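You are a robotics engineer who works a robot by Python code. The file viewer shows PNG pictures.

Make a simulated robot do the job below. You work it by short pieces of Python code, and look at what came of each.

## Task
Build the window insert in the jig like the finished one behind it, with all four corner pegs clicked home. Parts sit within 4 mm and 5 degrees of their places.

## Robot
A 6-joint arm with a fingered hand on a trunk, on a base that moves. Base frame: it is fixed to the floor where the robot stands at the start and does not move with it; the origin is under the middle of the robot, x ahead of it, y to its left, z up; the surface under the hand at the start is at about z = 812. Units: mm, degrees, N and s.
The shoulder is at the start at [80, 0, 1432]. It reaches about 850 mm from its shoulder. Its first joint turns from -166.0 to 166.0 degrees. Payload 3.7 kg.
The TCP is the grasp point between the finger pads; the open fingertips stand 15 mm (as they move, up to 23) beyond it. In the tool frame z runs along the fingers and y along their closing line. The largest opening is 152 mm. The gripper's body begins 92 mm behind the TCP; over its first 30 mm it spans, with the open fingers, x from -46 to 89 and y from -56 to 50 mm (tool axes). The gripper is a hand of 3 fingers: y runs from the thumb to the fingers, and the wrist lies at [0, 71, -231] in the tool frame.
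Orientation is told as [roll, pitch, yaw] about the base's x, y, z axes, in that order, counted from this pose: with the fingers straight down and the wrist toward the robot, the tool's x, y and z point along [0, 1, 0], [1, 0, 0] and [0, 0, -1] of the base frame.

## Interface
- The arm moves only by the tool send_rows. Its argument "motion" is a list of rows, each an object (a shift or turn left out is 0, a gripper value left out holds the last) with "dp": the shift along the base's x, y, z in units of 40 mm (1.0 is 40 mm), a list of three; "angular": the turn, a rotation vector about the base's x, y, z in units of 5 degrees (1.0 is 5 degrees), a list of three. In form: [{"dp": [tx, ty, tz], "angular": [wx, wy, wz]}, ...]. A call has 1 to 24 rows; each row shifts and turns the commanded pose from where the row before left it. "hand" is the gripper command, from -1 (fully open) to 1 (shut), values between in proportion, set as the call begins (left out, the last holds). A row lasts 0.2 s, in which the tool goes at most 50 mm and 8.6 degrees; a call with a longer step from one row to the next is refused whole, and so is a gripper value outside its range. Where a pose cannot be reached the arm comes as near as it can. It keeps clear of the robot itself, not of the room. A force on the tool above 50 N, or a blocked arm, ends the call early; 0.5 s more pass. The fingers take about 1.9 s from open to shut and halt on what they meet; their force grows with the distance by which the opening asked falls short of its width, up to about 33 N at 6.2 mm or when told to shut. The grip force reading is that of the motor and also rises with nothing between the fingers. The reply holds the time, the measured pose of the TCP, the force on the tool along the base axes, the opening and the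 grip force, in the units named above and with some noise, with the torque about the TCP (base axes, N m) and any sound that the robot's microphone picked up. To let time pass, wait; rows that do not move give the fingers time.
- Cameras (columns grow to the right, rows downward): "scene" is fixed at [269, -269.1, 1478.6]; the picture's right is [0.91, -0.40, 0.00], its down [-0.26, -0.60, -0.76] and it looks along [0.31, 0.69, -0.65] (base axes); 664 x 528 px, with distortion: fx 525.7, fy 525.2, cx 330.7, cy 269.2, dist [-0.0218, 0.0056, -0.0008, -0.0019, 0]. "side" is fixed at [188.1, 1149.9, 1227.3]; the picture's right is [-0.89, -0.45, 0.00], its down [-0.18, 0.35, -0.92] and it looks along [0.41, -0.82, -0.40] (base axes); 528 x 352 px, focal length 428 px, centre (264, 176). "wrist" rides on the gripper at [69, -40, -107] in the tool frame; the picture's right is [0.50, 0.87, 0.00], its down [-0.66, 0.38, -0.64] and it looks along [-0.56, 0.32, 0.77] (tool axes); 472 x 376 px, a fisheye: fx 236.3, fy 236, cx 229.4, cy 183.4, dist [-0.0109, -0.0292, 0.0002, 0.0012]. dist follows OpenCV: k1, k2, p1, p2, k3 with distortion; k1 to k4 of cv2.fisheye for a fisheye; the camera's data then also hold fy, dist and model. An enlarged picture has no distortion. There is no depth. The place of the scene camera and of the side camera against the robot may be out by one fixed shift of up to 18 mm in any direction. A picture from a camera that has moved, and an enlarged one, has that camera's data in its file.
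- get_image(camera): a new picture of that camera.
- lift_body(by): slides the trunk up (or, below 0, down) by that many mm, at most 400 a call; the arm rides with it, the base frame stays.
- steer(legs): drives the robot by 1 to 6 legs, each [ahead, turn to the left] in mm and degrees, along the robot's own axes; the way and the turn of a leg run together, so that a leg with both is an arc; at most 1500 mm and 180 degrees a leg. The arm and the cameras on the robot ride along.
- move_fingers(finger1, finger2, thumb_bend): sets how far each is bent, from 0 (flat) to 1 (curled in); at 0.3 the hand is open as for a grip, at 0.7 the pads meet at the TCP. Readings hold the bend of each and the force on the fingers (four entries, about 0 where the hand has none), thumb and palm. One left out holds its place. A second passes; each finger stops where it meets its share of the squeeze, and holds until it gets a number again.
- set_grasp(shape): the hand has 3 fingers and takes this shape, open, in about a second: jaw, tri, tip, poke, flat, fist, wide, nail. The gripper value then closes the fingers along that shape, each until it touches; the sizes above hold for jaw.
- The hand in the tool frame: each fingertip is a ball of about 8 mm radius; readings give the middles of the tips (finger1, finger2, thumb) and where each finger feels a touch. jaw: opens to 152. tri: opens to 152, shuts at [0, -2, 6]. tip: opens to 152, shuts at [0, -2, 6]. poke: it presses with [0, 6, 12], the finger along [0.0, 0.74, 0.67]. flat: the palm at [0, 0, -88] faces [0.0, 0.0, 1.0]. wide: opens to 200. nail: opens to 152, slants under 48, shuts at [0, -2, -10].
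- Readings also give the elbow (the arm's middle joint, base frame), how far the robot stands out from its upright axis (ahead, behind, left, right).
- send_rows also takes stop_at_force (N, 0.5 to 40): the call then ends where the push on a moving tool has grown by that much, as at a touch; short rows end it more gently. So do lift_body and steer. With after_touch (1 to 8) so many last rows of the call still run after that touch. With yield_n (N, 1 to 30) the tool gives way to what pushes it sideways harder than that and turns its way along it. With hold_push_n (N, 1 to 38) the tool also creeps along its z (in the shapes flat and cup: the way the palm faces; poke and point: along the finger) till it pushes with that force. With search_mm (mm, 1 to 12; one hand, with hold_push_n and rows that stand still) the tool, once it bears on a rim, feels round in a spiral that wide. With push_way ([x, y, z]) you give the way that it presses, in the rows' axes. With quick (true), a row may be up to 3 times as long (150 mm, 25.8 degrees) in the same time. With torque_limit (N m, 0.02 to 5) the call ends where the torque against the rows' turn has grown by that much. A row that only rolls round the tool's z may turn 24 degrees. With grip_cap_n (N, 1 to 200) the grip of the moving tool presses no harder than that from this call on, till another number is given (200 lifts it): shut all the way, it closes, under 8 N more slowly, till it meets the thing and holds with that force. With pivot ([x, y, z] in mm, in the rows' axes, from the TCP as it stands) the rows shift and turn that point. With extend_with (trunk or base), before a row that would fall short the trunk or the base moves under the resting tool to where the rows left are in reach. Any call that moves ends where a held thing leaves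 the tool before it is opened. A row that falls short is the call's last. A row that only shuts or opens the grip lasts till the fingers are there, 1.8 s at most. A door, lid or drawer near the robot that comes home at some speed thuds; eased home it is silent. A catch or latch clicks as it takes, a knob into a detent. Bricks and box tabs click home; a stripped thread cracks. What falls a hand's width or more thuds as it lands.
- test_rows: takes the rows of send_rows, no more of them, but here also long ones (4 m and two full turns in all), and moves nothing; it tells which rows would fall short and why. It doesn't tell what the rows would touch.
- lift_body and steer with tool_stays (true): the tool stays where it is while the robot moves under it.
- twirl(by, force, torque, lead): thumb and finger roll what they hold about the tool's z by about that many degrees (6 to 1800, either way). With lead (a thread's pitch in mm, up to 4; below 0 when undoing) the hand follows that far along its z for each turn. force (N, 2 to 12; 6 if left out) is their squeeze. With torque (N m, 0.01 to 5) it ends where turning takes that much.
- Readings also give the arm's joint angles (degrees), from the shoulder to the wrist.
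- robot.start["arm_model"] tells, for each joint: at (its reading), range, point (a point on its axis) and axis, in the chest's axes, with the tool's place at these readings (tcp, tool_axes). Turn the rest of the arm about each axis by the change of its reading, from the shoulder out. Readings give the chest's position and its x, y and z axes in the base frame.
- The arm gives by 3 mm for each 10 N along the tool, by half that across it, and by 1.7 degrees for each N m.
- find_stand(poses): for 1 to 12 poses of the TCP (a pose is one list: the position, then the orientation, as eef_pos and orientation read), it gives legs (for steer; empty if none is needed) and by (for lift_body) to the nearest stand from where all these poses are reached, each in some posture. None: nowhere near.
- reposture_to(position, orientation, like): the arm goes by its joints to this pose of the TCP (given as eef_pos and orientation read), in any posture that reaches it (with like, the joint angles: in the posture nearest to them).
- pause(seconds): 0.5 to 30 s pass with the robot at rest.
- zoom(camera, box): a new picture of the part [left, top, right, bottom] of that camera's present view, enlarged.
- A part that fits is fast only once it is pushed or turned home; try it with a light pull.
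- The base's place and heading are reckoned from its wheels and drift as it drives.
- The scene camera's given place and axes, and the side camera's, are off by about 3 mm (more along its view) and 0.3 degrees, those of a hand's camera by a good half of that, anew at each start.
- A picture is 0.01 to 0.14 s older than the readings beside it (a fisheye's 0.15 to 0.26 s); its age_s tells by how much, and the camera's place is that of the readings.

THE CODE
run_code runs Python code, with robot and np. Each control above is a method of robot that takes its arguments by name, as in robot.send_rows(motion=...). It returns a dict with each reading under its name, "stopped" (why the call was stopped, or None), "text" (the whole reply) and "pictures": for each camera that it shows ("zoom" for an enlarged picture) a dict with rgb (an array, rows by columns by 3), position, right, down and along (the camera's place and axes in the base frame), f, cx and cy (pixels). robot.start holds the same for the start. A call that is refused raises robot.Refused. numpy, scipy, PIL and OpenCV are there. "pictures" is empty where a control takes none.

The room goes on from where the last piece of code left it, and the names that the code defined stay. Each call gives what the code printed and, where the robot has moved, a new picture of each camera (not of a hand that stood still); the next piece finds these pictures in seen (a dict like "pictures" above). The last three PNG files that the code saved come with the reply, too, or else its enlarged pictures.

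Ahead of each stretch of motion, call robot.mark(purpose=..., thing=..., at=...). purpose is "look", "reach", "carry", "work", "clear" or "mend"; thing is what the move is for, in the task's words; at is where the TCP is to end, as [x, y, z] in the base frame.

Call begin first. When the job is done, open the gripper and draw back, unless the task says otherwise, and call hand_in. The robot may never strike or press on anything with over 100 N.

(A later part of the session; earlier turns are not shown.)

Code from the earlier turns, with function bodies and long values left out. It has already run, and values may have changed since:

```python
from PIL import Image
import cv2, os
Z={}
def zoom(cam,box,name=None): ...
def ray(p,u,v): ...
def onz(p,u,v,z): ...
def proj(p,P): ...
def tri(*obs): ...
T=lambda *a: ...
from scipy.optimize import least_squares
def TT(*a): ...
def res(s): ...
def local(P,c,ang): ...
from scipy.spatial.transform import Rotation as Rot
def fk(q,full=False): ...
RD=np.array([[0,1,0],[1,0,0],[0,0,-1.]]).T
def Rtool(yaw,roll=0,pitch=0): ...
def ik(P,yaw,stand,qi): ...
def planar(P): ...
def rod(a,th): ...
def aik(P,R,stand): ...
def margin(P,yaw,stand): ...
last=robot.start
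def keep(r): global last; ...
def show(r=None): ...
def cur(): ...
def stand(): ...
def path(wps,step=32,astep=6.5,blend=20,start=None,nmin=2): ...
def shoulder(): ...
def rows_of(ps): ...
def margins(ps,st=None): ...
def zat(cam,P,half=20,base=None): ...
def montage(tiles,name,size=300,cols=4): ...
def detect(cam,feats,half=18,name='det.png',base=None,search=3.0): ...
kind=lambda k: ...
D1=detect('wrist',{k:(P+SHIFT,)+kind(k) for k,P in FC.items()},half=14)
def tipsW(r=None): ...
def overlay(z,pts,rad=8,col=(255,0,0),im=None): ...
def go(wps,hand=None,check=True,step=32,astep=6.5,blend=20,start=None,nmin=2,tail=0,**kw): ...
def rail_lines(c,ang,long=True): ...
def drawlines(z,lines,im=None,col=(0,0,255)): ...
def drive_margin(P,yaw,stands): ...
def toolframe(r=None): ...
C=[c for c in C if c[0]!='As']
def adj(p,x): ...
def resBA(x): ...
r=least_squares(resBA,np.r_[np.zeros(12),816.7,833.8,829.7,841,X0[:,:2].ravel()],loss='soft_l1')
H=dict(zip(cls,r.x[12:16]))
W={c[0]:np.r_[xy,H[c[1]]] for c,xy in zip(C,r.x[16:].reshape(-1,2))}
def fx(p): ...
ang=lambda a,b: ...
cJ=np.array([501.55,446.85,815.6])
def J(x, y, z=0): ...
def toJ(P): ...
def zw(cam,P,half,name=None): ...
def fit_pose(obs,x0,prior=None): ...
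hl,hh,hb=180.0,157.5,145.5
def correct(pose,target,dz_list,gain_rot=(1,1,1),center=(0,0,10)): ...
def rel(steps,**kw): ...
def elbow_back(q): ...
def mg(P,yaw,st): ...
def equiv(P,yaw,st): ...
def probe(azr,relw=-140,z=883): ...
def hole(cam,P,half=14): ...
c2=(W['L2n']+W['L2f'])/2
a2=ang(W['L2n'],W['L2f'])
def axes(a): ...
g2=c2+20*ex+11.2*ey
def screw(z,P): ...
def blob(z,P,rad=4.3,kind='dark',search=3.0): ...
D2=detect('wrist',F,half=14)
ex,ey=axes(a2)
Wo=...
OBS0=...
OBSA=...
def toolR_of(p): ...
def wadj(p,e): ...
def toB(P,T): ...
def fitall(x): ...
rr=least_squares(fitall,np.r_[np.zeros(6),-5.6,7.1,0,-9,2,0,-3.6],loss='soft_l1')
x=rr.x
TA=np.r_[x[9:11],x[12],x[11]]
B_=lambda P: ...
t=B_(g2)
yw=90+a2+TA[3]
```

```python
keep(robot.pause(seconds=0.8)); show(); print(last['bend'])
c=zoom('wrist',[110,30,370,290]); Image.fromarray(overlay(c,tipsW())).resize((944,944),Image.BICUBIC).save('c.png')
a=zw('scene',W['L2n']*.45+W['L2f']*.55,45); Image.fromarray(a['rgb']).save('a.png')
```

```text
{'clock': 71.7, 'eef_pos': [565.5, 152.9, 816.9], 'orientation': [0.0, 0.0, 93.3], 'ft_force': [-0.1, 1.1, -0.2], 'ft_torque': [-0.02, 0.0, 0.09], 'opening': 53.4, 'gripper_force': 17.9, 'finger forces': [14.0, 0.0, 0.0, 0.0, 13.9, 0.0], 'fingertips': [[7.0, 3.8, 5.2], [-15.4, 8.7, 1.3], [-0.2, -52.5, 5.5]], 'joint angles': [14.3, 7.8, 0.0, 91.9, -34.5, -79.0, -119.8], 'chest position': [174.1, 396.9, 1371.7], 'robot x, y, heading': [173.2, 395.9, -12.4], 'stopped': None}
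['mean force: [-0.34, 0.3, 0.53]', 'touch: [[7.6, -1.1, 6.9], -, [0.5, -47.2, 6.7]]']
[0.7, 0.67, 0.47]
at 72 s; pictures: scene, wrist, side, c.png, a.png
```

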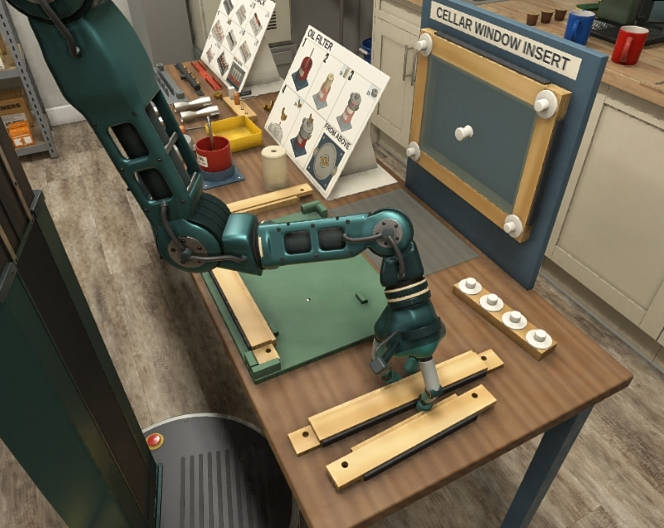

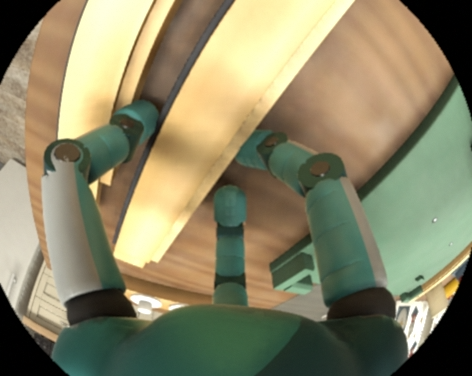

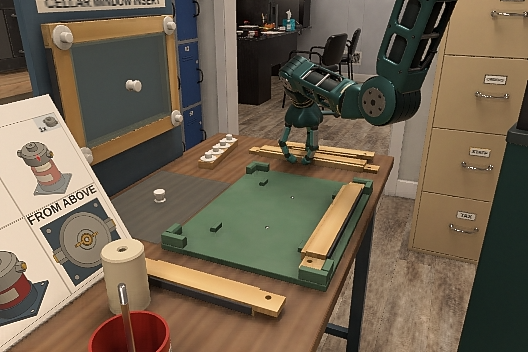

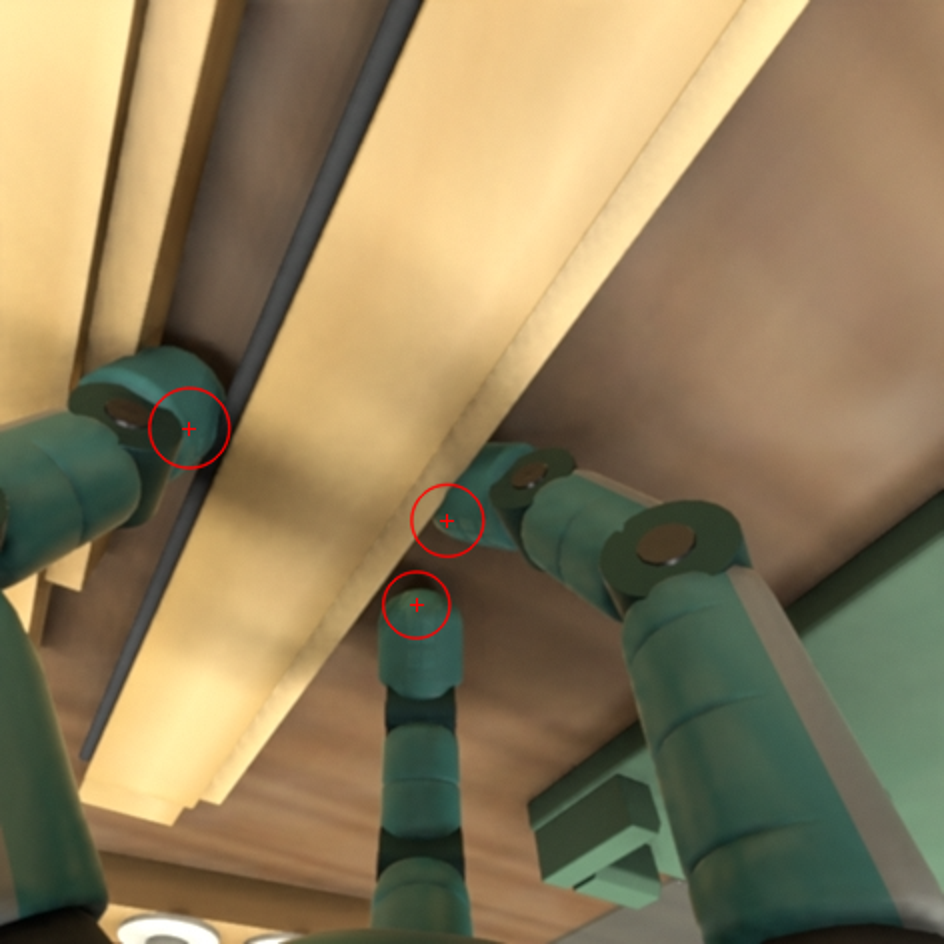

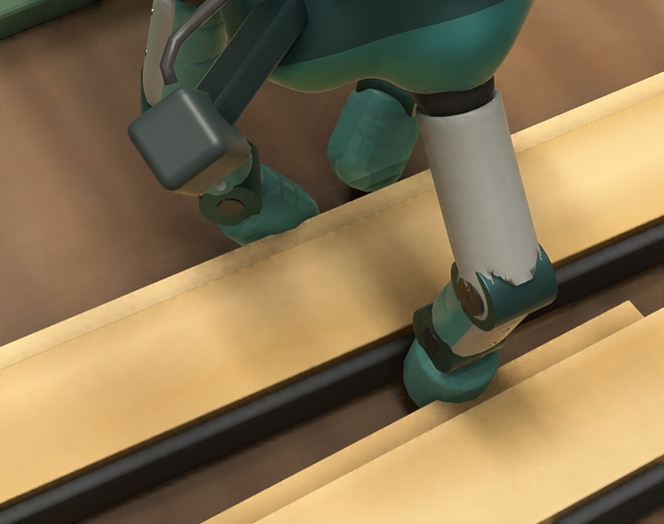

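```python
robot.mark(purpose='mend',thing='second long rail',at=[565.5,152.9,816.9])
keep(robot.move_fingers(finger1=0.565,finger2=0.565,thumb_bend=0.7)); show(); print(last['bend'])
```

```text
{'clock': 73.0, 'eef_pos': [565.5, 152.7, 817.4], 'orientation': [0.0, 0.1, 93.3], 'ft_force': [0.2, -1.0, -0.4], 'ft_torque': [-0.07, 0.03, 0.11], 'opening': 49.0, 'gripper_force': 4.1, 'finger forces': [0.1, 3.4, 0.1, 0.1, 3.9, 0.0], 'fingertips': [[27.2, 15.3, 5.4], [-33.0, 19.3, 7.5], [0.3, -43.5, 8.4]], 'joint angles': [14.3, 7.8, 0.0, 92.0, -34.5, -79.0, -119.9], 'chest position': [173.9, 397.0, 1371.8], 'robot x, y, heading': [173.2, 395.9, -12.4], 'stopped': None}
['mean force: [0.03, -0.13, 0.22]', 'touch: [-, [-34.4, 12.6, 7.6], [0.7, -35.9, 7.6]]']
[0.58, 0.54, 0.54]
at 73 s; pictures: scene, wrist, side
```

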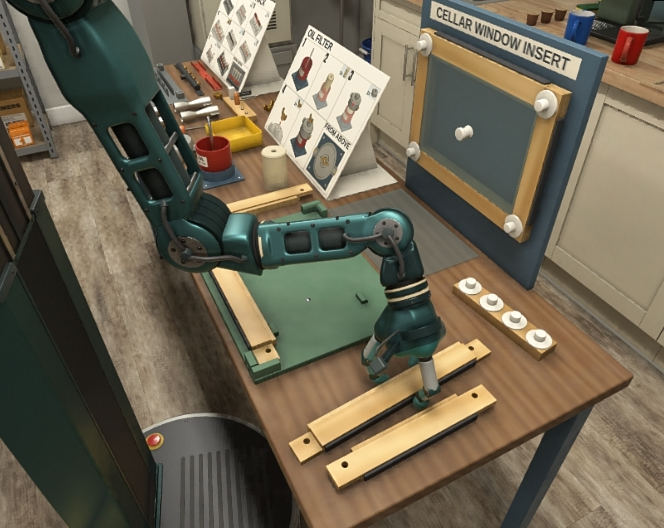

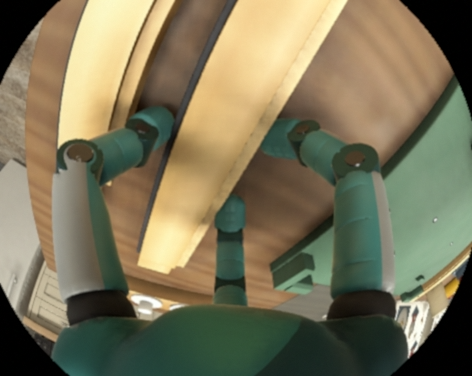

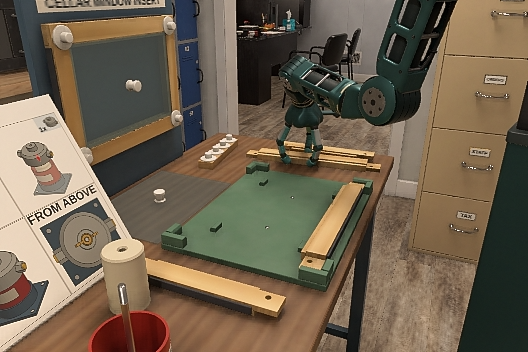

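```python
keep(robot.pause(seconds=1.0)); show(); print(last['bend'])
```

```text
{'clock': 74.0, 'eef_pos': [565.4, 152.4, 818.0], 'orientation': [0.1, 0.1, 93.5], 'ft_force': [0.1, -1.0, 0.2], 'ft_torque': [0.0, 0.04, 0.11], 'opening': 50.7, 'gripper_force': 6.8, 'finger forces': [0.2, 6.0, 0.0, 0.1, 6.4, 0.0], 'fingertips': [[29.6, 16.9, 6.0], [-33.6, 19.7, 6.0], [-0.3, -40.8, 8.4]], 'joint angles': [14.3, 7.7, 0.0, 92.0, -34.5, -78.9, -120.0], 'chest position': [173.9, 397.1, 1371.8], 'robot x, y, heading': [173.2, 395.9, -12.4], 'stopped': None}
['mean force: [0.2, -0.28, 0.67]', 'touch: [-, [-32.7, 13.5, 5.9], [-0.2, -34.6, 7.9]]']
[0.56, 0.54, 0.55]
at 74 s; pictures: scene, wrist, side
```

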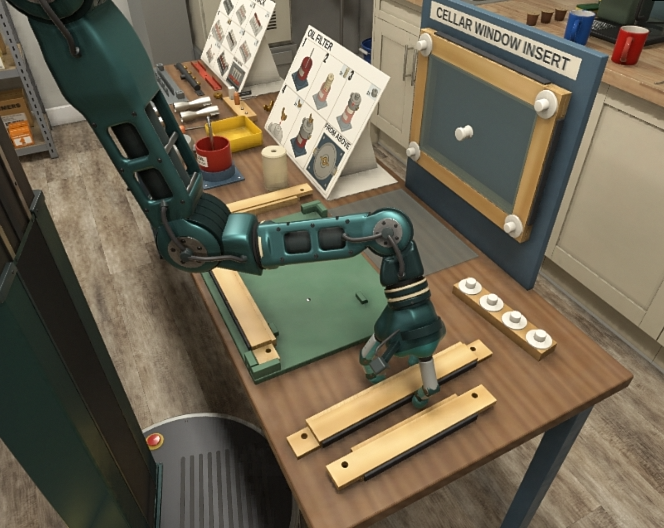

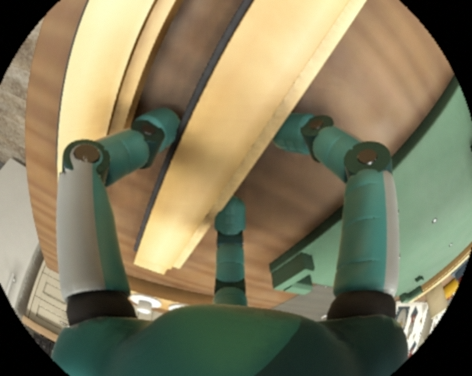

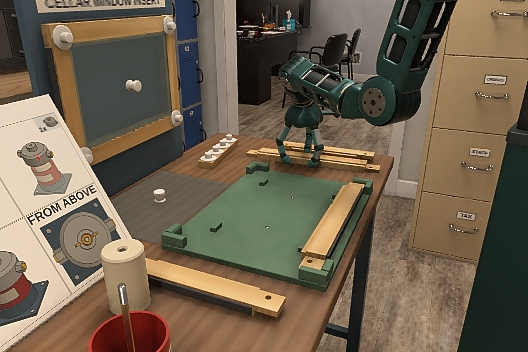

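```python
keep(robot.move_fingers(finger1=0.615,finger2=0.615,thumb_bend=0.7)); show(); print(last['bend'])
```

```text
{'clock': 75.0, 'eef_pos': [564.5, 152.5, 820.3], 'orientation': [-0.1, 0.4, 93.5], 'ft_force': [-0.4, 1.2, 4.1], 'ft_torque': [-0.08, -0.04, 0.07], 'opening': 47.7, 'gripper_force': 7.8, 'finger forces': [4.4, 4.5, 0.1, 0.0, 7.5, 0.0], 'fingertips': [[27.7, 15.5, 7.9], [-33.6, 18.8, 9.1], [0.0, -41.4, 11.9]], 'joint angles': [14.2, 7.7, 0.0, 92.3, -34.6, -79.1, -119.9], 'chest position': [174.1, 398.0, 1372.7], 'robot x, y, heading': [173.2, 395.9, -12.4], 'stopped': None}
['mean force: [-0.28, 0.76, 2.7]', 'touch: [[27.1, 9.5, 8.7], [-32.5, 13.4, 8.9], [-0.3, -35.4, 11.0]]']
[0.57, 0.54, 0.59]
at 75 s; pictures: scene, wrist, side
```

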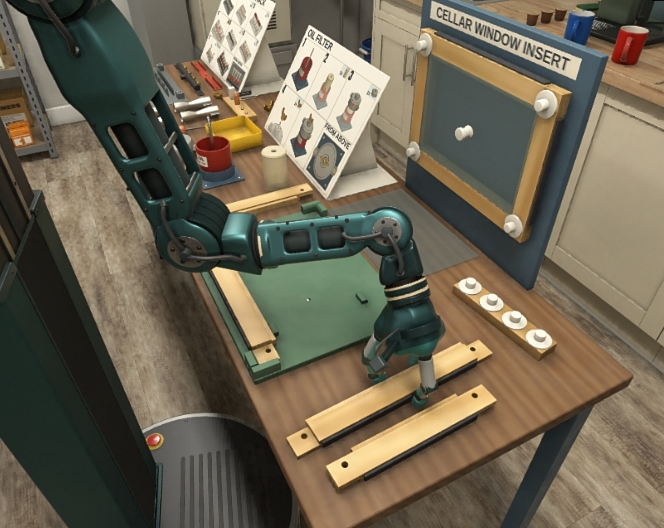

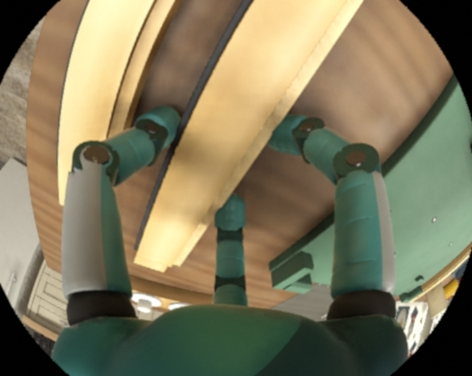

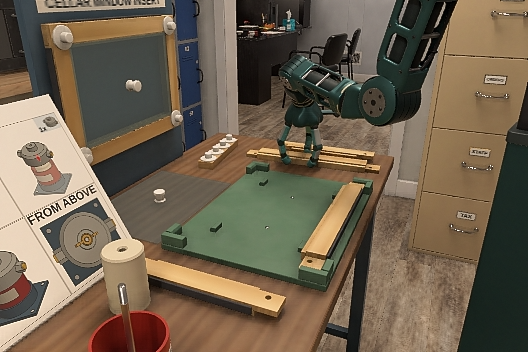

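```python
keep(robot.send_rows(motion=[{'dp':[0,0,0]}]*4,hand=1,grip_cap_n=16)); show(); print(last['bend'])
```

```text
{'clock': 76.2, 'eef_pos': [563.7, 152.7, 817.4], 'orientation': [-0.2, -0.1, 93.2], 'ft_force': [1.6, 0.0, 1.1], 'ft_torque': [0.07, -0.08, -0.06], 'opening': 50.2, 'gripper_force': 0.1, 'finger forces': [2.0, 5.9, 0.0, 0.0, 6.1, 0.0], 'fingertips': [[26.4, 14.7, 6.8], [-27.7, 16.3, 8.7], [-0.3, -43.0, 8.2]], 'joint angles': [14.4, 7.7, 0.0, 92.1, -34.3, -79.0, -119.9], 'chest position': [174.7, 397.5, 1371.1], 'robot x, y, heading': [173.3, 395.9, -12.4], 'stopped': None}
['mean force: [0.32, 0.8, 2.27]', 'touch: [[25.7, 8.0, 7.0], [-27.0, 10.8, 11.0], [-0.4, -37.0, 9.1]]']
[0.58, 0.57, 0.53]
at 76 s; pictures: scene, wrist, side
```

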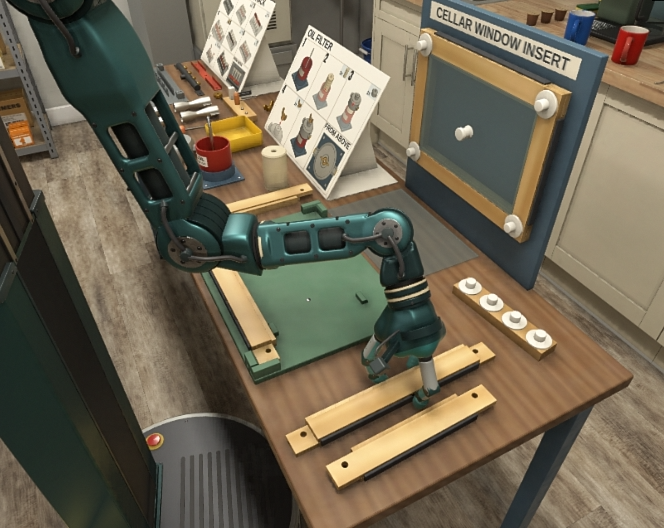

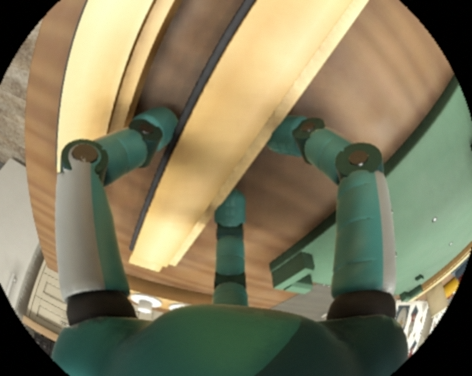

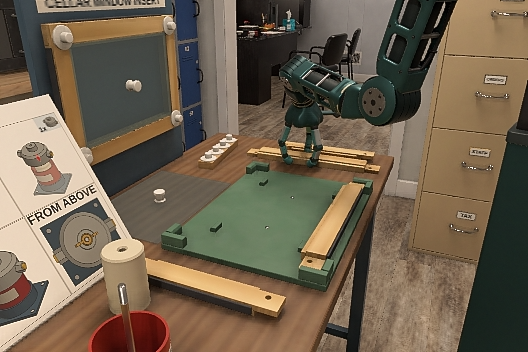

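```python
keep(robot.pause(seconds=0.8)); show(); print(last['bend'])
```

```text
{'clock': 77.0, 'eef_pos': [563.6, 152.7, 817.2], 'orientation': [-0.1, 0.0, 93.2], 'ft_force': [0.6, 0.2, -0.3], 'ft_torque': [0.03, -0.02, -0.01], 'opening': 54.0, 'gripper_force': 9.1, 'finger forces': [0.1, 3.1, 0.0, 0.0, 2.8, 0.0], 'fingertips': [[25.2, 13.2, 5.6], [-19.0, 10.6, 7.7], [0.0, -47.4, 6.0]], 'joint angles': [14.4, 7.8, 0.0, 92.0, -34.4, -79.0, -119.9], 'chest position': [174.7, 397.4, 1371.2], 'robot x, y, heading': [173.2, 395.9, -12.4], 'stopped': None}
['mean force: [0.41, 0.53, 0.47]', 'touch: [-, [-19.0, 5.0, 8.9], [0.2, -41.0, 7.6]]']
[0.59, 0.62, 0.49]
at 77 s; pictures: scene, wrist, side
```

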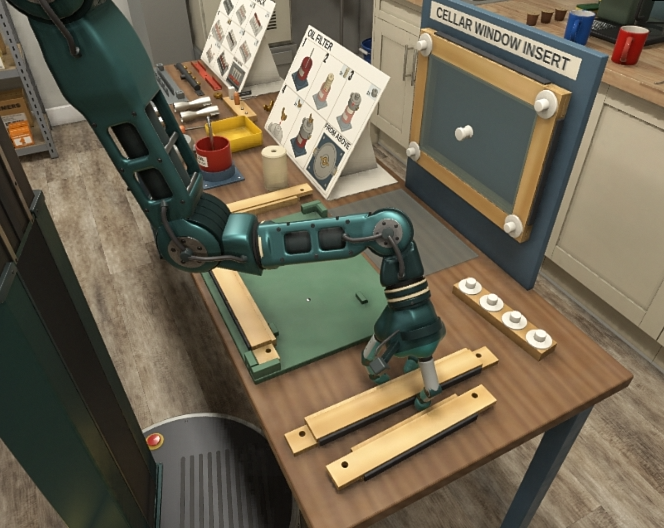

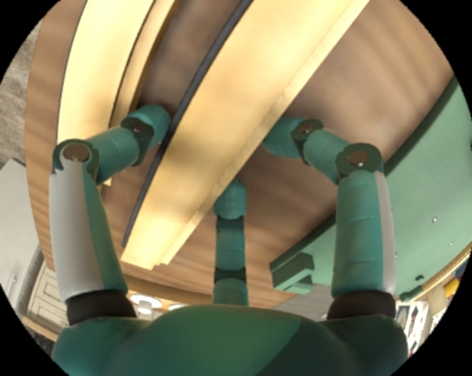

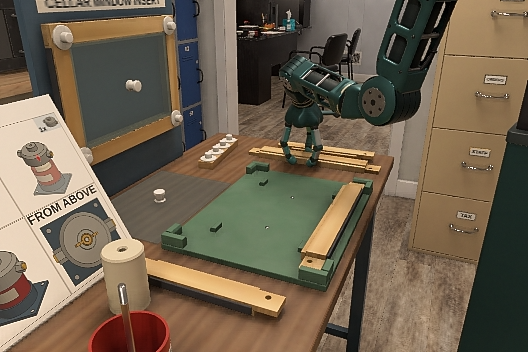

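```python
keep(robot.pause(seconds=0.7)); show(); print(last['bend'])
```

```text
{'clock': 77.7, 'eef_pos': [563.6, 152.6, 816.9], 'orientation': [0.0, 0.0, 93.3], 'ft_force': [0.1, 0.2, -0.3], 'ft_torque': [0.0, 0.03, -0.01], 'opening': 53.1, 'gripper_force': 15.4, 'finger forces': [6.9, 12.8, 0.0, 0.0, 19.7, 0.0], 'fingertips': [[14.2, 8.1, 2.4], [-14.3, 8.3, 5.2], [0.5, -49.4, 6.1]], 'joint angles': [14.3, 7.8, 0.0, 91.9, -34.5, -79.0, -119.8], 'chest position': [174.8, 397.3, 1371.2], 'robot x, y, heading': [173.2, 395.9, -12.4], 'stopped': None}
['mean force: [0.04, -0.18, -0.03]', 'touch: [[14.4, 1.8, 3.5], [-14.0, 2.9, 6.6], [0.0, -43.9, 6.7]]']
[0.67, 0.66, 0.49]
at 78 s; pictures: scene, wrist, side
```

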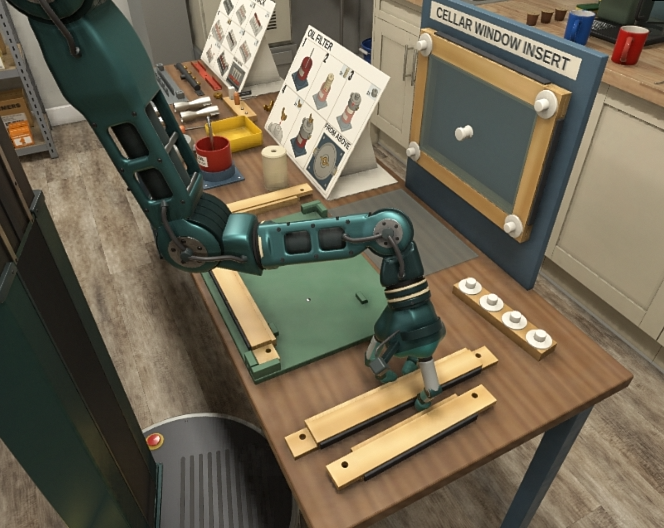

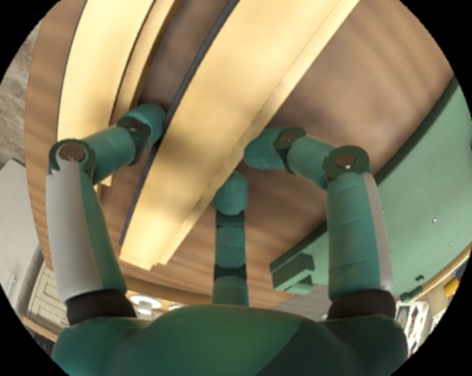

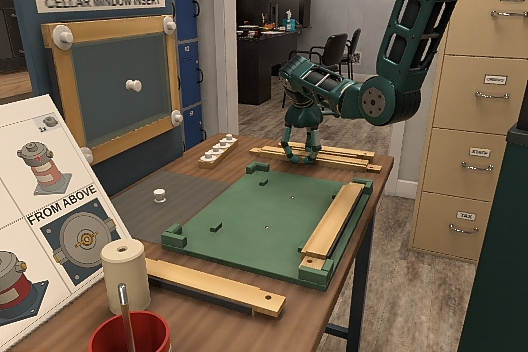

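```python
for k in('L2n','L2f','S1n','S1f'):
    z=zw('scene',W[k],18); e=blob(z,W[k],search=3.5); X=onz(z,*e[0],W[k][2]); print(k,X-W[k]); W[k]=X
P,R=toolframe()
inh=[R.T@(B_(W[k])-P) for k in('L2n','L2f')]; print(inh)
robot.mark(purpose='carry',thing='second long rail',at=[float(x) for x in B_(J(112.4-17,20,17))])
go([((P[0],P[1],852),93.3)],step=9); show()
P,R=toolframe()
for m in inh:
    X=P+R@m; X=X-(B_(X)-X)
    oa=hole('scene',X,18); ob=hole('side',X,14)
    if oa and ob: Y,e=tri(oa,ob); print(R.T@(B_(Y)-P),e)
    else: print('missing',oa is None,ob is None)
```

```text
L2n [-1.7  -6.37  0.  ]
L2f [-0.76 -4.18  0.  ]
S1n [0.02 0.01 0.  ]
S1f [0.02 0.02 0.  ]
[array([179.86, -16.35,   6.82]), array([-136.46,  -14.37,    6.82])]
{'clock': 79.4, 'eef_pos': [564.4, 151.7, 852.4], 'orientation': [-0.1, 0.0, 93.3], 'ft_force': [0.3, 0.9, -1.3], 'ft_torque': [0.03, -0.02, 0.0], 'opening': 52.7, 'gripper_force': 16.1, 'finger forces': [5.6, 13.7, 0.1, 0.1, 19.4, 0.0], 'fingertips': [[15.2, 8.2, 1.6], [-14.3, 8.3, 5.2], [0.5, -49.4, 6.1]], 'joint angles': [14.6, 8.4, 0.0, 98.6, -33.7, -84.9, -124.1], 'chest position': [174.7, 397.3, 1371.2], 'robot x, y, heading': [173.2, 395.9, -12.4], 'stopped': None}
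['touch: [[13.9, 2.1, 2.7], [-14.7, 2.4, 7.5], [0.5, -42.6, 6.0]]']
[180.82 -16.59  11.9 ] [0.03, 0.03]
[-134.22  -15.7     2.45] [0.08, 0.08]
at 79 s; pictures: scene, wrist, side, 158_zoom.png, 159_zoom.png, 160_zoom.png
```

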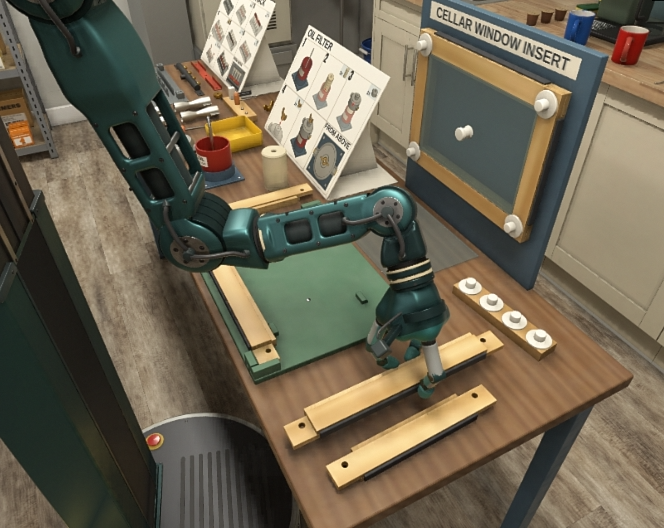

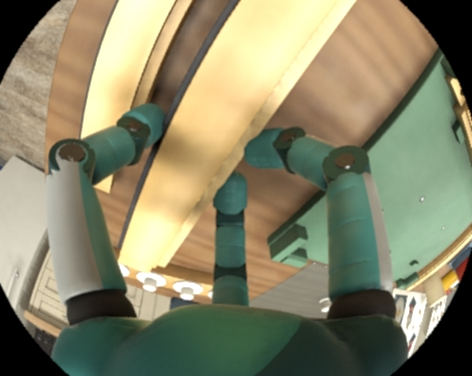

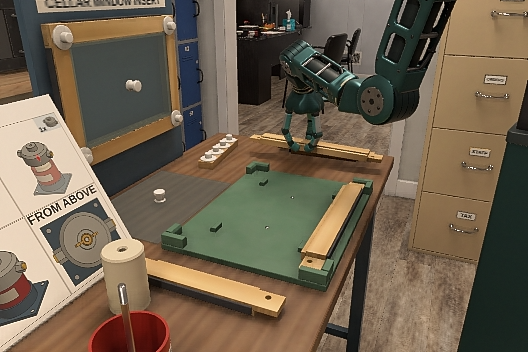

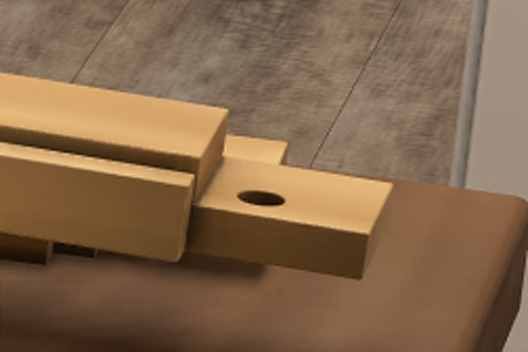

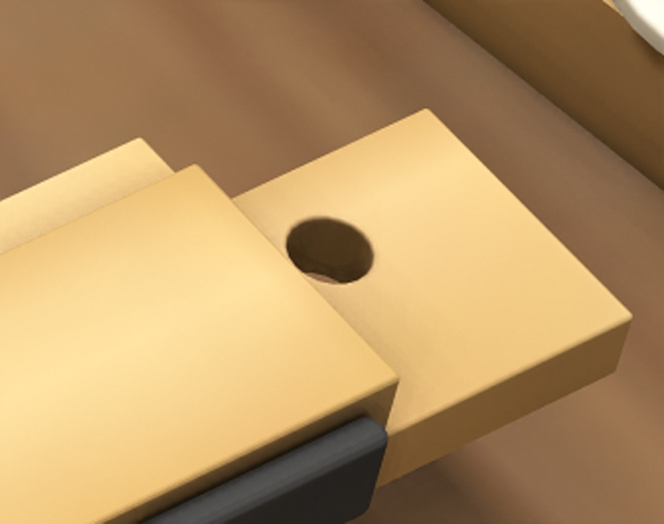

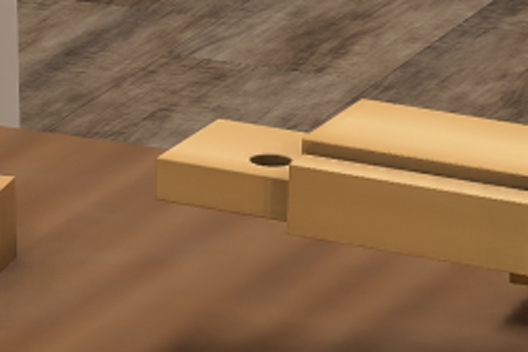

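```python
def pose_for(m1,m2,T1,T2,yaw_hint,zdir=None):
    """tool pose that puts the in-hand points m1,m2 at the base points T1,T2"""
    def frame(a,z):
        a=a/np.linalg.norm(a); z=z-a*(z@a); z/=np.linalg.norm(z); return np.stack([a,np.cross(z,a),z],1)
    R=frame(T2-T1,np.array([0,0,-1.]))@frame(m2-m1,np.array([0,0,1.]) if zdir is None else zdir).T
    P=(T1+T2)/2-R@(m1+m2)/2
    O=Rot.from_matrix(R@RD.T).as_euler('xyz',degrees=True); O[2]+=360*np.round((yaw_hint-O[2])/360)
    return P,list(O)
m1,m2=np.array([180.82,-16.59,11.9]),np.array([-134.22,-15.7,2.45])
Pt,Ot=pose_for(m1,m2,B_(J(112.4,-157.5,35)),B_(J(112.4,157.5,35)),183); print(Pt,Ot)
P,O=cur()
w=[((P[0]+2,P[1]+25,888),[0,0,97]),((Pt[0],Pt[1]-12,884),[Ot[0],Ot[1],Ot[2]-2]),(Pt,Ot)]
print(margins(path(w,step=26,astep=6,blend=15)))
go(w,step=26,astep=6,blend=15); show()
def measure(ms,half=(18,14),search=2.5):
    P,R=toolframe(); out=[]
    for m in ms:
        X=P+R@m; X=X-(B_(X)-X); obs=[]
        for cam,h in zip(('scene','side'),half):
            z=zw(cam,X,h); e=blob(z,X,search=search); im=z['rgb'].copy()
            if e is not None: cv2.ellipse(im,e,(255,0,0),1); obs.append((z,)+tuple(e[0]))
            tiles.append(im)
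        if len(obs)==2: Y,e=tri(*obs); print('jig',toJ(Y),'hand',R.T@(B_(Y)-P),e); out.append(Y)
        elif obs: Y=onz(*obs[0],X[2]); print('one camera: jig',toJ(Y),'predicted',toJ(X)); out.append(Y)
        else: print('not seen'); out.append(None)
    return out
tiles=[]; Y=measure([m1,m2]); montage(tiles,'det.png')
```

```text
[588.73 477.74 853.55] [np.float64(1.7181262520763392), np.float64(0.004853044694315778), np.float64(182.7240367743178)]
[30. 28. 24. 24. 25. 26. 27. 28. 29. 27. 24. 22. 20. 17. 15. 12.  9.  9. 10.]
{'clock': 83.5, 'eef_pos': [590.1, 478.8, 853.5], 'orientation': [2.0, 0.0, -177.3], 'ft_force': [-1.0, -0.3, -1.5], 'ft_torque': [0.03, 0.01, -0.01], 'opening': 53.0, 'gripper_force': 16.1, 'finger forces': [4.9, 14.7, 0.0, 0.0, 19.7, 0.0], 'fingertips': [[15.1, 9.4, 2.8], [-14.3, 8.3, 5.2], [0.4, -48.2, 5.8]], 'joint angles': [-33.9, -1.5, 0.0, 110.9, -13.9, -71.8, -162.5], 'chest position': [174.9, 397.5, 1371.2], 'robot x, y, heading': [173.2, 395.9, -12.4], 'stopped': None}
['touch: [[15.0, 2.7, 2.1], [-13.4, 3.4, 6.5], [-0.6, -43.1, 6.4]]']
one camera: jig [ 114.48 -153.95   35.84] predicted [ 113.74 -156.69   35.84]
jig [115.1  156.34  31.7 ] hand [-132.11  -16.93    5.11] [0.84, 0.84]
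at 83 s; pictures: scene, wrist, side, det.png
```

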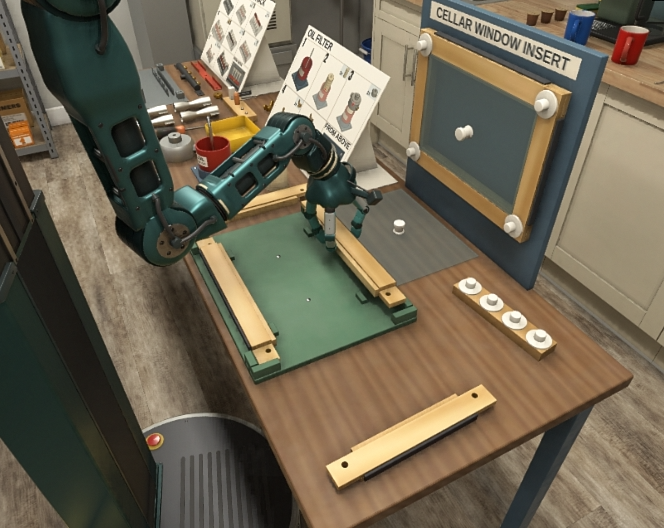

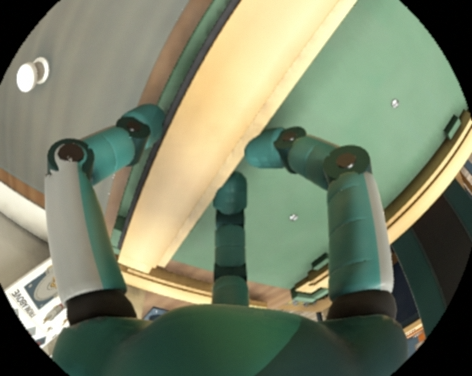

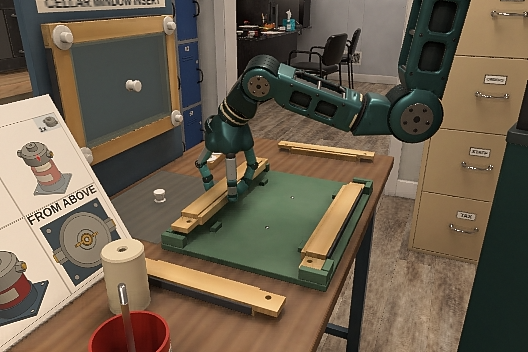

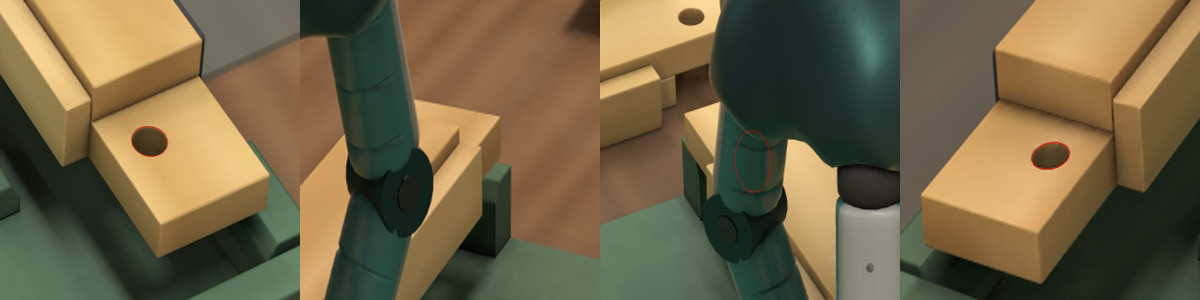

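```python
a=zw('scene',J(115,-158,30),30,'h1'); b=zw('side',J(115,158,30),24,'h2'); c=zw('side',J(115,-150,35),22,'h4'); d=zw('scene',J(112,165,30),24,'h3')
for z,s in((a,-1),(b,1)):
    e=blob(z,J(114,s*157.5,35)); print(e)
im=np.zeros((524+352,664+528,3),np.uint8)
Image.fromarray(a['rgb']).save('a.png'); Image.fromarray(np.vstack([b['rgb'],c['rgb']])).save('b.png'); Image.fromarray(d['rgb']).save('c.png'); print(b['rgb'].shape)
```

```text
((322.06427001953125, 225.839599609375), (31.36012077331543, 48.377357482910156), 96.55586242675781)
((263.9948425292969, 164.68357849121094), (17.487184524536133, 38.53603744506836), 83.43547821044922)
(352, 528, 3)
at 83 s; pictures: a.png, b.png, c.png
```

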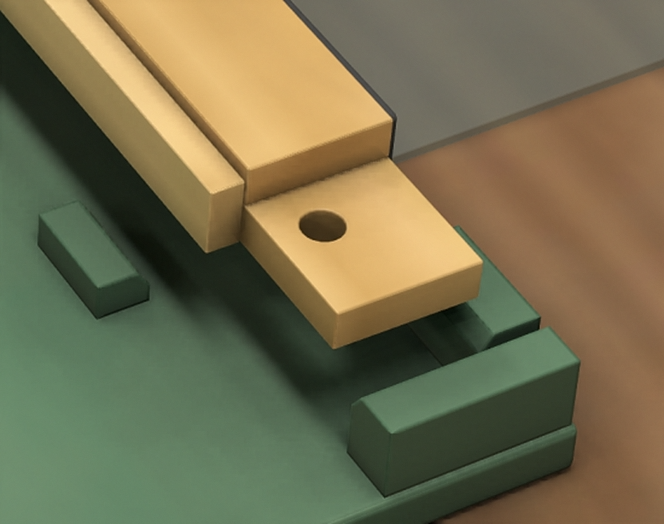

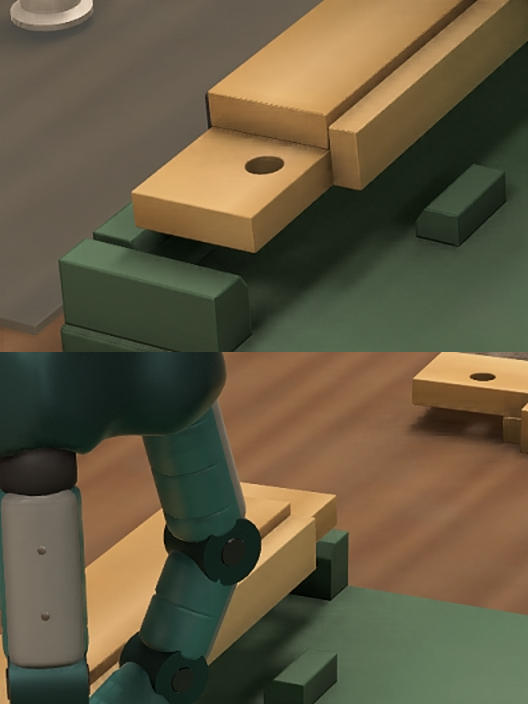

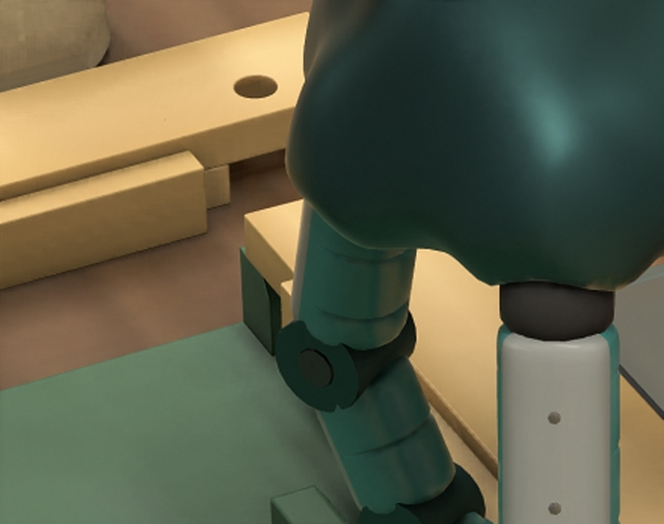

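```python
obs=[(Z['h1'],322.1,225.8,(0,-hh,10)),(Z['h1'],337,315,(-11,-hl,10)),(Z['h1'],335,348,(-11,-hl,0)),(Z['h1'],482,263,(23,-hl,10)),(Z['h1'],479,296,(23,-hl,0)),(Z['h1'],247,170,(-11,-hb,20)),(Z['h1'],392,121,(23,-hb,20)),(Z['h1'],207,252,(-19,-hb,0)),
(Z['h2'],264,164.7,(0,hh,10)),(Z['h2'],252,218,(-11,hl,10)),(Z['h2'],253,252,(-11,hl,0)),(Z['h2'],132,192,(23,hl,10)),(Z['h2'],133,225,(23,hl,0)),(Z['h2'],327,115,(-11,hb,20)),(Z['h2'],209,93,(23,hb,20)),
(Z['h4'],336,494-352,(-11,-hl,10)),(Z['h4'],290,503-352,(-11,-hb,20)),(Z['h3'],244,215,(-11,hl,10))]
pose,e=fit_pose(obs,[113,0,25,0,0,0]); print(pose,e)
```

```text
[113.49   2.47  25.7   -0.41   0.92   0.11] [0.26 0.34 0.71 0.65 0.24 0.18 0.47 0.79 0.15 0.09 0.84 0.34 0.76 0.31 0.66 0.21 0.24 0.55]
at 83 s; pictures: none, as the robot has not moved
```

```python
rel([(-1.1,-2.5,-3,0.4,-0.5,-0.1),(0,0,-3)]+[(0,0,-4)]*4+[(0,0,-2)]*4,stop_at_force=7); show()
a=zw('scene',J(115,-158,15),30,'h1'); b=zw('side',J(115,158,15),24,'h2')
for z,s in((a,-1),(b,1)):
    e=blob(z,J(112.4,s*157.5,10)); print(toJ(onz(z,*e[0],815.6+10)) if e else None)
```

```text
{'clock': 86.2, 'eef_pos': [588.4, 476.2, 828.0], 'orientation': [1.2, 0.9, -177.2], 'ft_force': [1.2, -0.4, 0.1], 'ft_torque': [-0.02, -0.06, -0.02], 'opening': 53.0, 'gripper_force': 15.9, 'finger forces': [5.7, 13.9, 0.1, 0.1, 20.3, 0.1], 'fingertips': [[14.6, 7.3, 2.6], [-14.3, 8.3, 5.2], [0.4, -48.2, 5.8]], 'joint angles': [-33.3, -3.2, 0.0, 106.8, -14.0, -65.0, -161.1], 'chest position': [174.5, 397.5, 1371.1], 'robot x, y, heading': [173.2, 395.9, -12.4], 'stopped': "stopped in row 10: the force on the tool changed by as much as was asked; the commanded pose now lies on the row's line, as far along as the tool got"}
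['touch: [[15.3, 2.6, 2.4], [-13.9, 3.1, 5.5], [-0.3, -43.6, 5.7]]', "stopped in row 10: the force on the tool changed by as much as was asked; the commanded pose now lies on the row's line, as far along as the tool got"]
[ 112.18 -157.09   10.  ]
[113.09 157.08  10.  ]
at 86 s; pictures: scene, wrist, side, 174_zoom.png, 175_zoom.png
```

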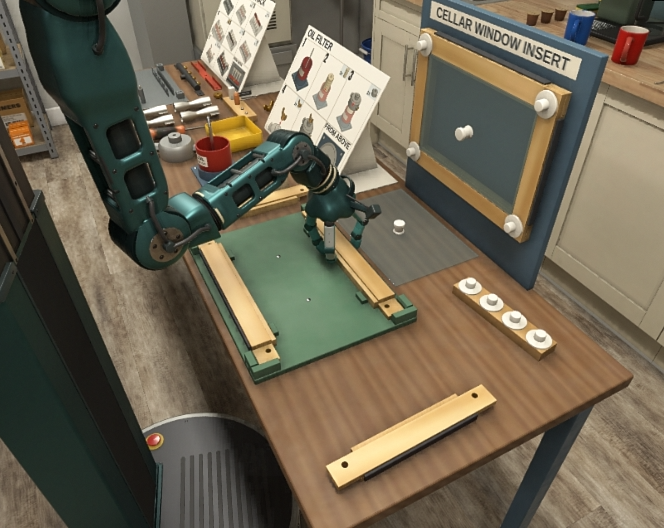

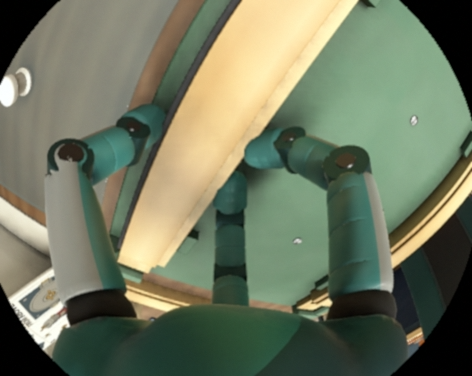

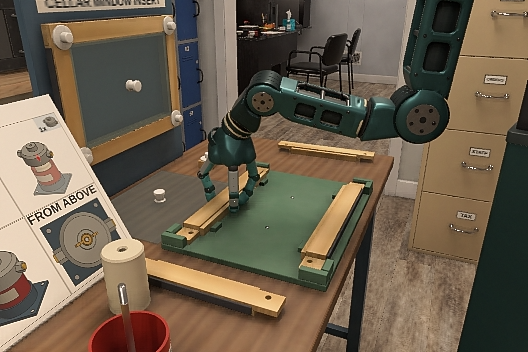

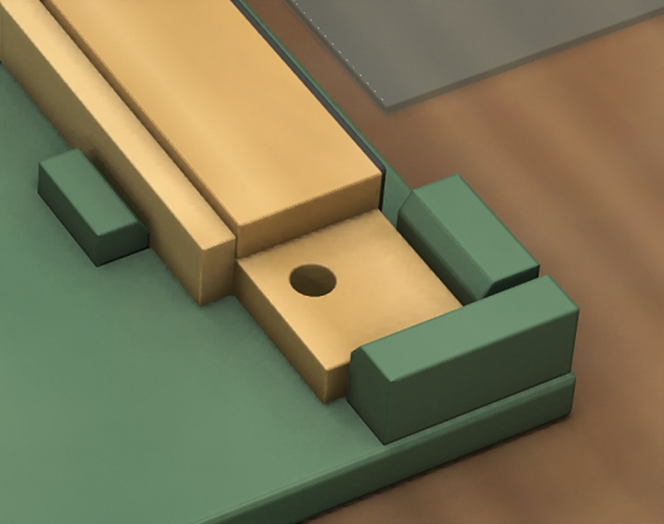

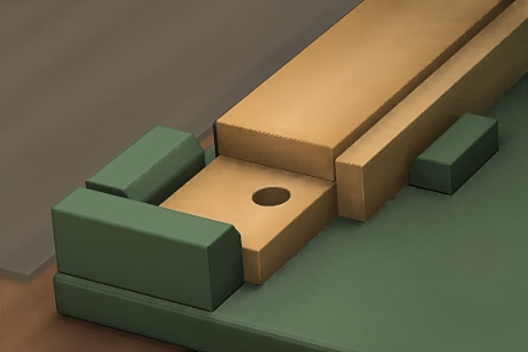

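```python
P,O=cur()
robot.mark(purpose='clear',thing='second long rail',at=[float(P[0]),float(P[1]),868])
rel([(0,0,0)]*5+[(0,0,8),(0,0,16),(0,0,16)],hand=-0.27); show()
cS=(W['S1n']+W['S1f'])/2; aS=ang(W['S1n'],W['S1f']); ex,ey=axes(aS)
t=B_(cS+5*ey); yw=90+aS+TA[3]; print(t,yw)
robot.mark(purpose='reach',thing='first short rail',at=[float(t[0]),float(t[1]),817])
P,O=cur()
go([((P[0]-4,P[1]-40,884),175),((t[0],t[1]+25,880),yw+3),((t[0],t[1],846),yw)],step=30,astep=6.5,blend=20,hand=-0.1); show()
for s,cam in((-1,'scene'),(1,'side')):
    o=hole(cam,J(112.4,s*157.5,10)); print(toJ(onz(*o,825.6)) if o else None)
```

```text
{'clock': 89.3, 'eef_pos': [586.9, 473.8, 866.5], 'orientation': [1.2, 0.9, -177.2], 'ft_force': [0.1, 0.2, 0.0], 'ft_torque': [0.01, 0.0, 0.03], 'opening': 96.2, 'gripper_force': 0.0, 'finger forces': [0.0, 0.0, 0.0, 0.0, 0.0, 0.0], 'fingertips': [[49.1, 27.3, 6.3], [-48.2, 27.5, 6.1], [-0.4, -55.9, 6.0]], 'joint angles': [-33.0, -2.4, 0.0, 114.6, -13.0, -73.4, -163.6], 'chest position': [174.8, 397.4, 1371.2], 'robot x, y, heading': [173.2, 395.9, -12.4], 'stopped': None}
[530.5   72.87 820.08] 95.23679409981213
{'clock': 93.0, 'eef_pos': [530.0, 73.8, 846.8], 'orientation': [0.0, -0.7, 94.9], 'ft_force': [-0.4, 0.2, 0.1], 'ft_torque': [-0.03, -0.01, 0.03], 'opening': 83.6, 'gripper_force': 0.0, 'finger forces': [0.0, 0.0, 0.0, 0.1, 0.0, 0.0], 'fingertips': [[42.9, 25.0, 6.0], [-43.2, 24.4, 5.3], [0.1, -49.6, 5.4]], 'joint angles': [28.6, 11.1, 0.0, 93.9, -27.0, -76.1, -136.4], 'chest position': [174.6, 397.3, 1371.2], 'robot x, y, heading': [173.2, 395.9, -12.4], 'stopped': None}
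None
[113.34 157.34  10.  ]
at 93 s; pictures: scene, wrist, side, 180_zoom.png, 181_zoom.png
```

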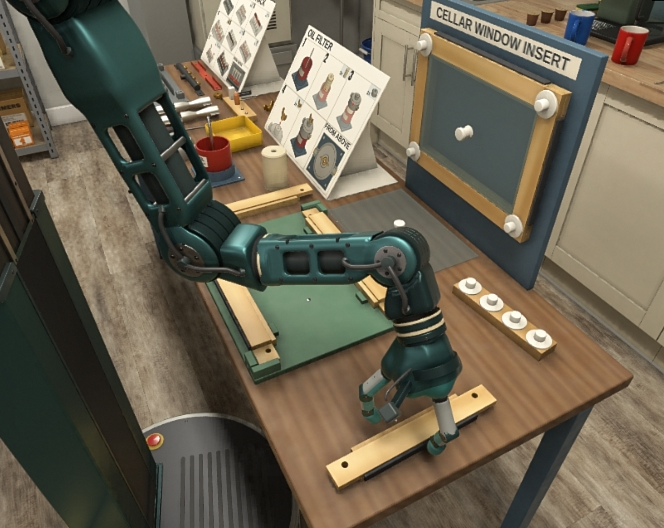

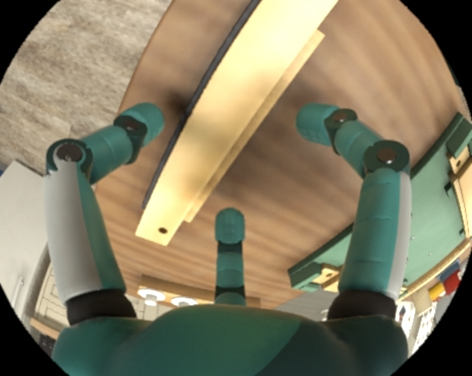

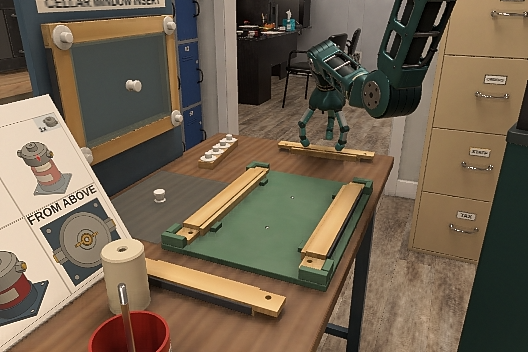

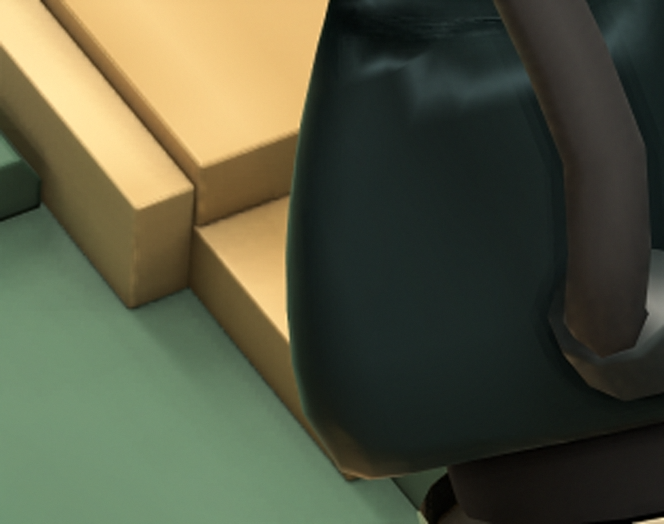

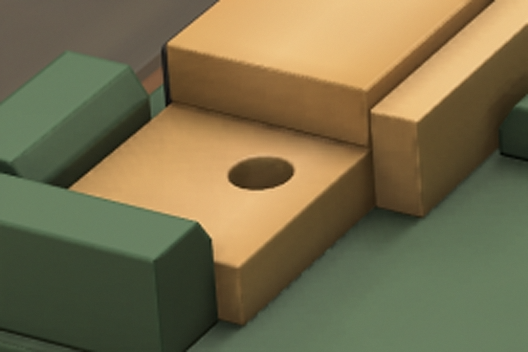

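```python
go([((t[0],t[1],816.8),yw)],step=5,stop_at_force=5); show()
keep(robot.send_rows(motion=[{'dp':[0,0,0]}]*6,hand=1,grip_cap_n=15)); show()
```

```text
{'clock': 95.1, 'eef_pos': [530.9, 75.1, 817.4], 'orientation': [0.2, 0.4, 95.5], 'ft_force': [0.4, 0.2, -0.1], 'ft_torque': [-0.01, -0.01, 0.02], 'opening': 83.6, 'gripper_force': 0.1, 'finger forces': [0.1, 0.0, 0.0, 0.0, 0.0, 0.0], 'fingertips': [[42.9, 25.0, 6.0], [-43.2, 24.4, 5.3], [0.1, -49.6, 5.4]], 'joint angles': [27.9, 10.1, 0.0, 88.6, -28.8, -69.8, -133.0], 'chest position': [174.5, 397.5, 1371.2], 'robot x, y, heading': [173.2, 395.9, -12.4], 'stopped': None}
{'clock': 97.2, 'eef_pos': [531.0, 74.9, 817.2], 'orientation': [0.3, 0.2, 95.5], 'ft_force': [0.5, 0.0, -0.1], 'ft_torque': [-0.01, -0.03, 0.04], 'opening': 57.8, 'gripper_force': 15.1, 'finger forces': [9.3, 9.7, 0.0, 0.0, 18.7, 0.0], 'fingertips': [[23.1, 13.9, 4.1], [-24.3, 14.1, 3.9], [-0.2, -42.2, 7.3]], 'joint angles': [28.0, 10.3, 0.0, 88.4, -28.7, -70.0, -133.2], 'chest position': [174.7, 397.4, 1371.2], 'robot x, y, heading': [173.2, 395.9, -12.4], 'stopped': None}
['mean force: [0.18, 0.12, 0.0]', 'touch: [[23.8, 9.3, 7.1], [-25.9, 8.7, 6.0], [0.8, -37.5, 6.1]]']
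at 97 s; pictures: scene, wrist, side
```

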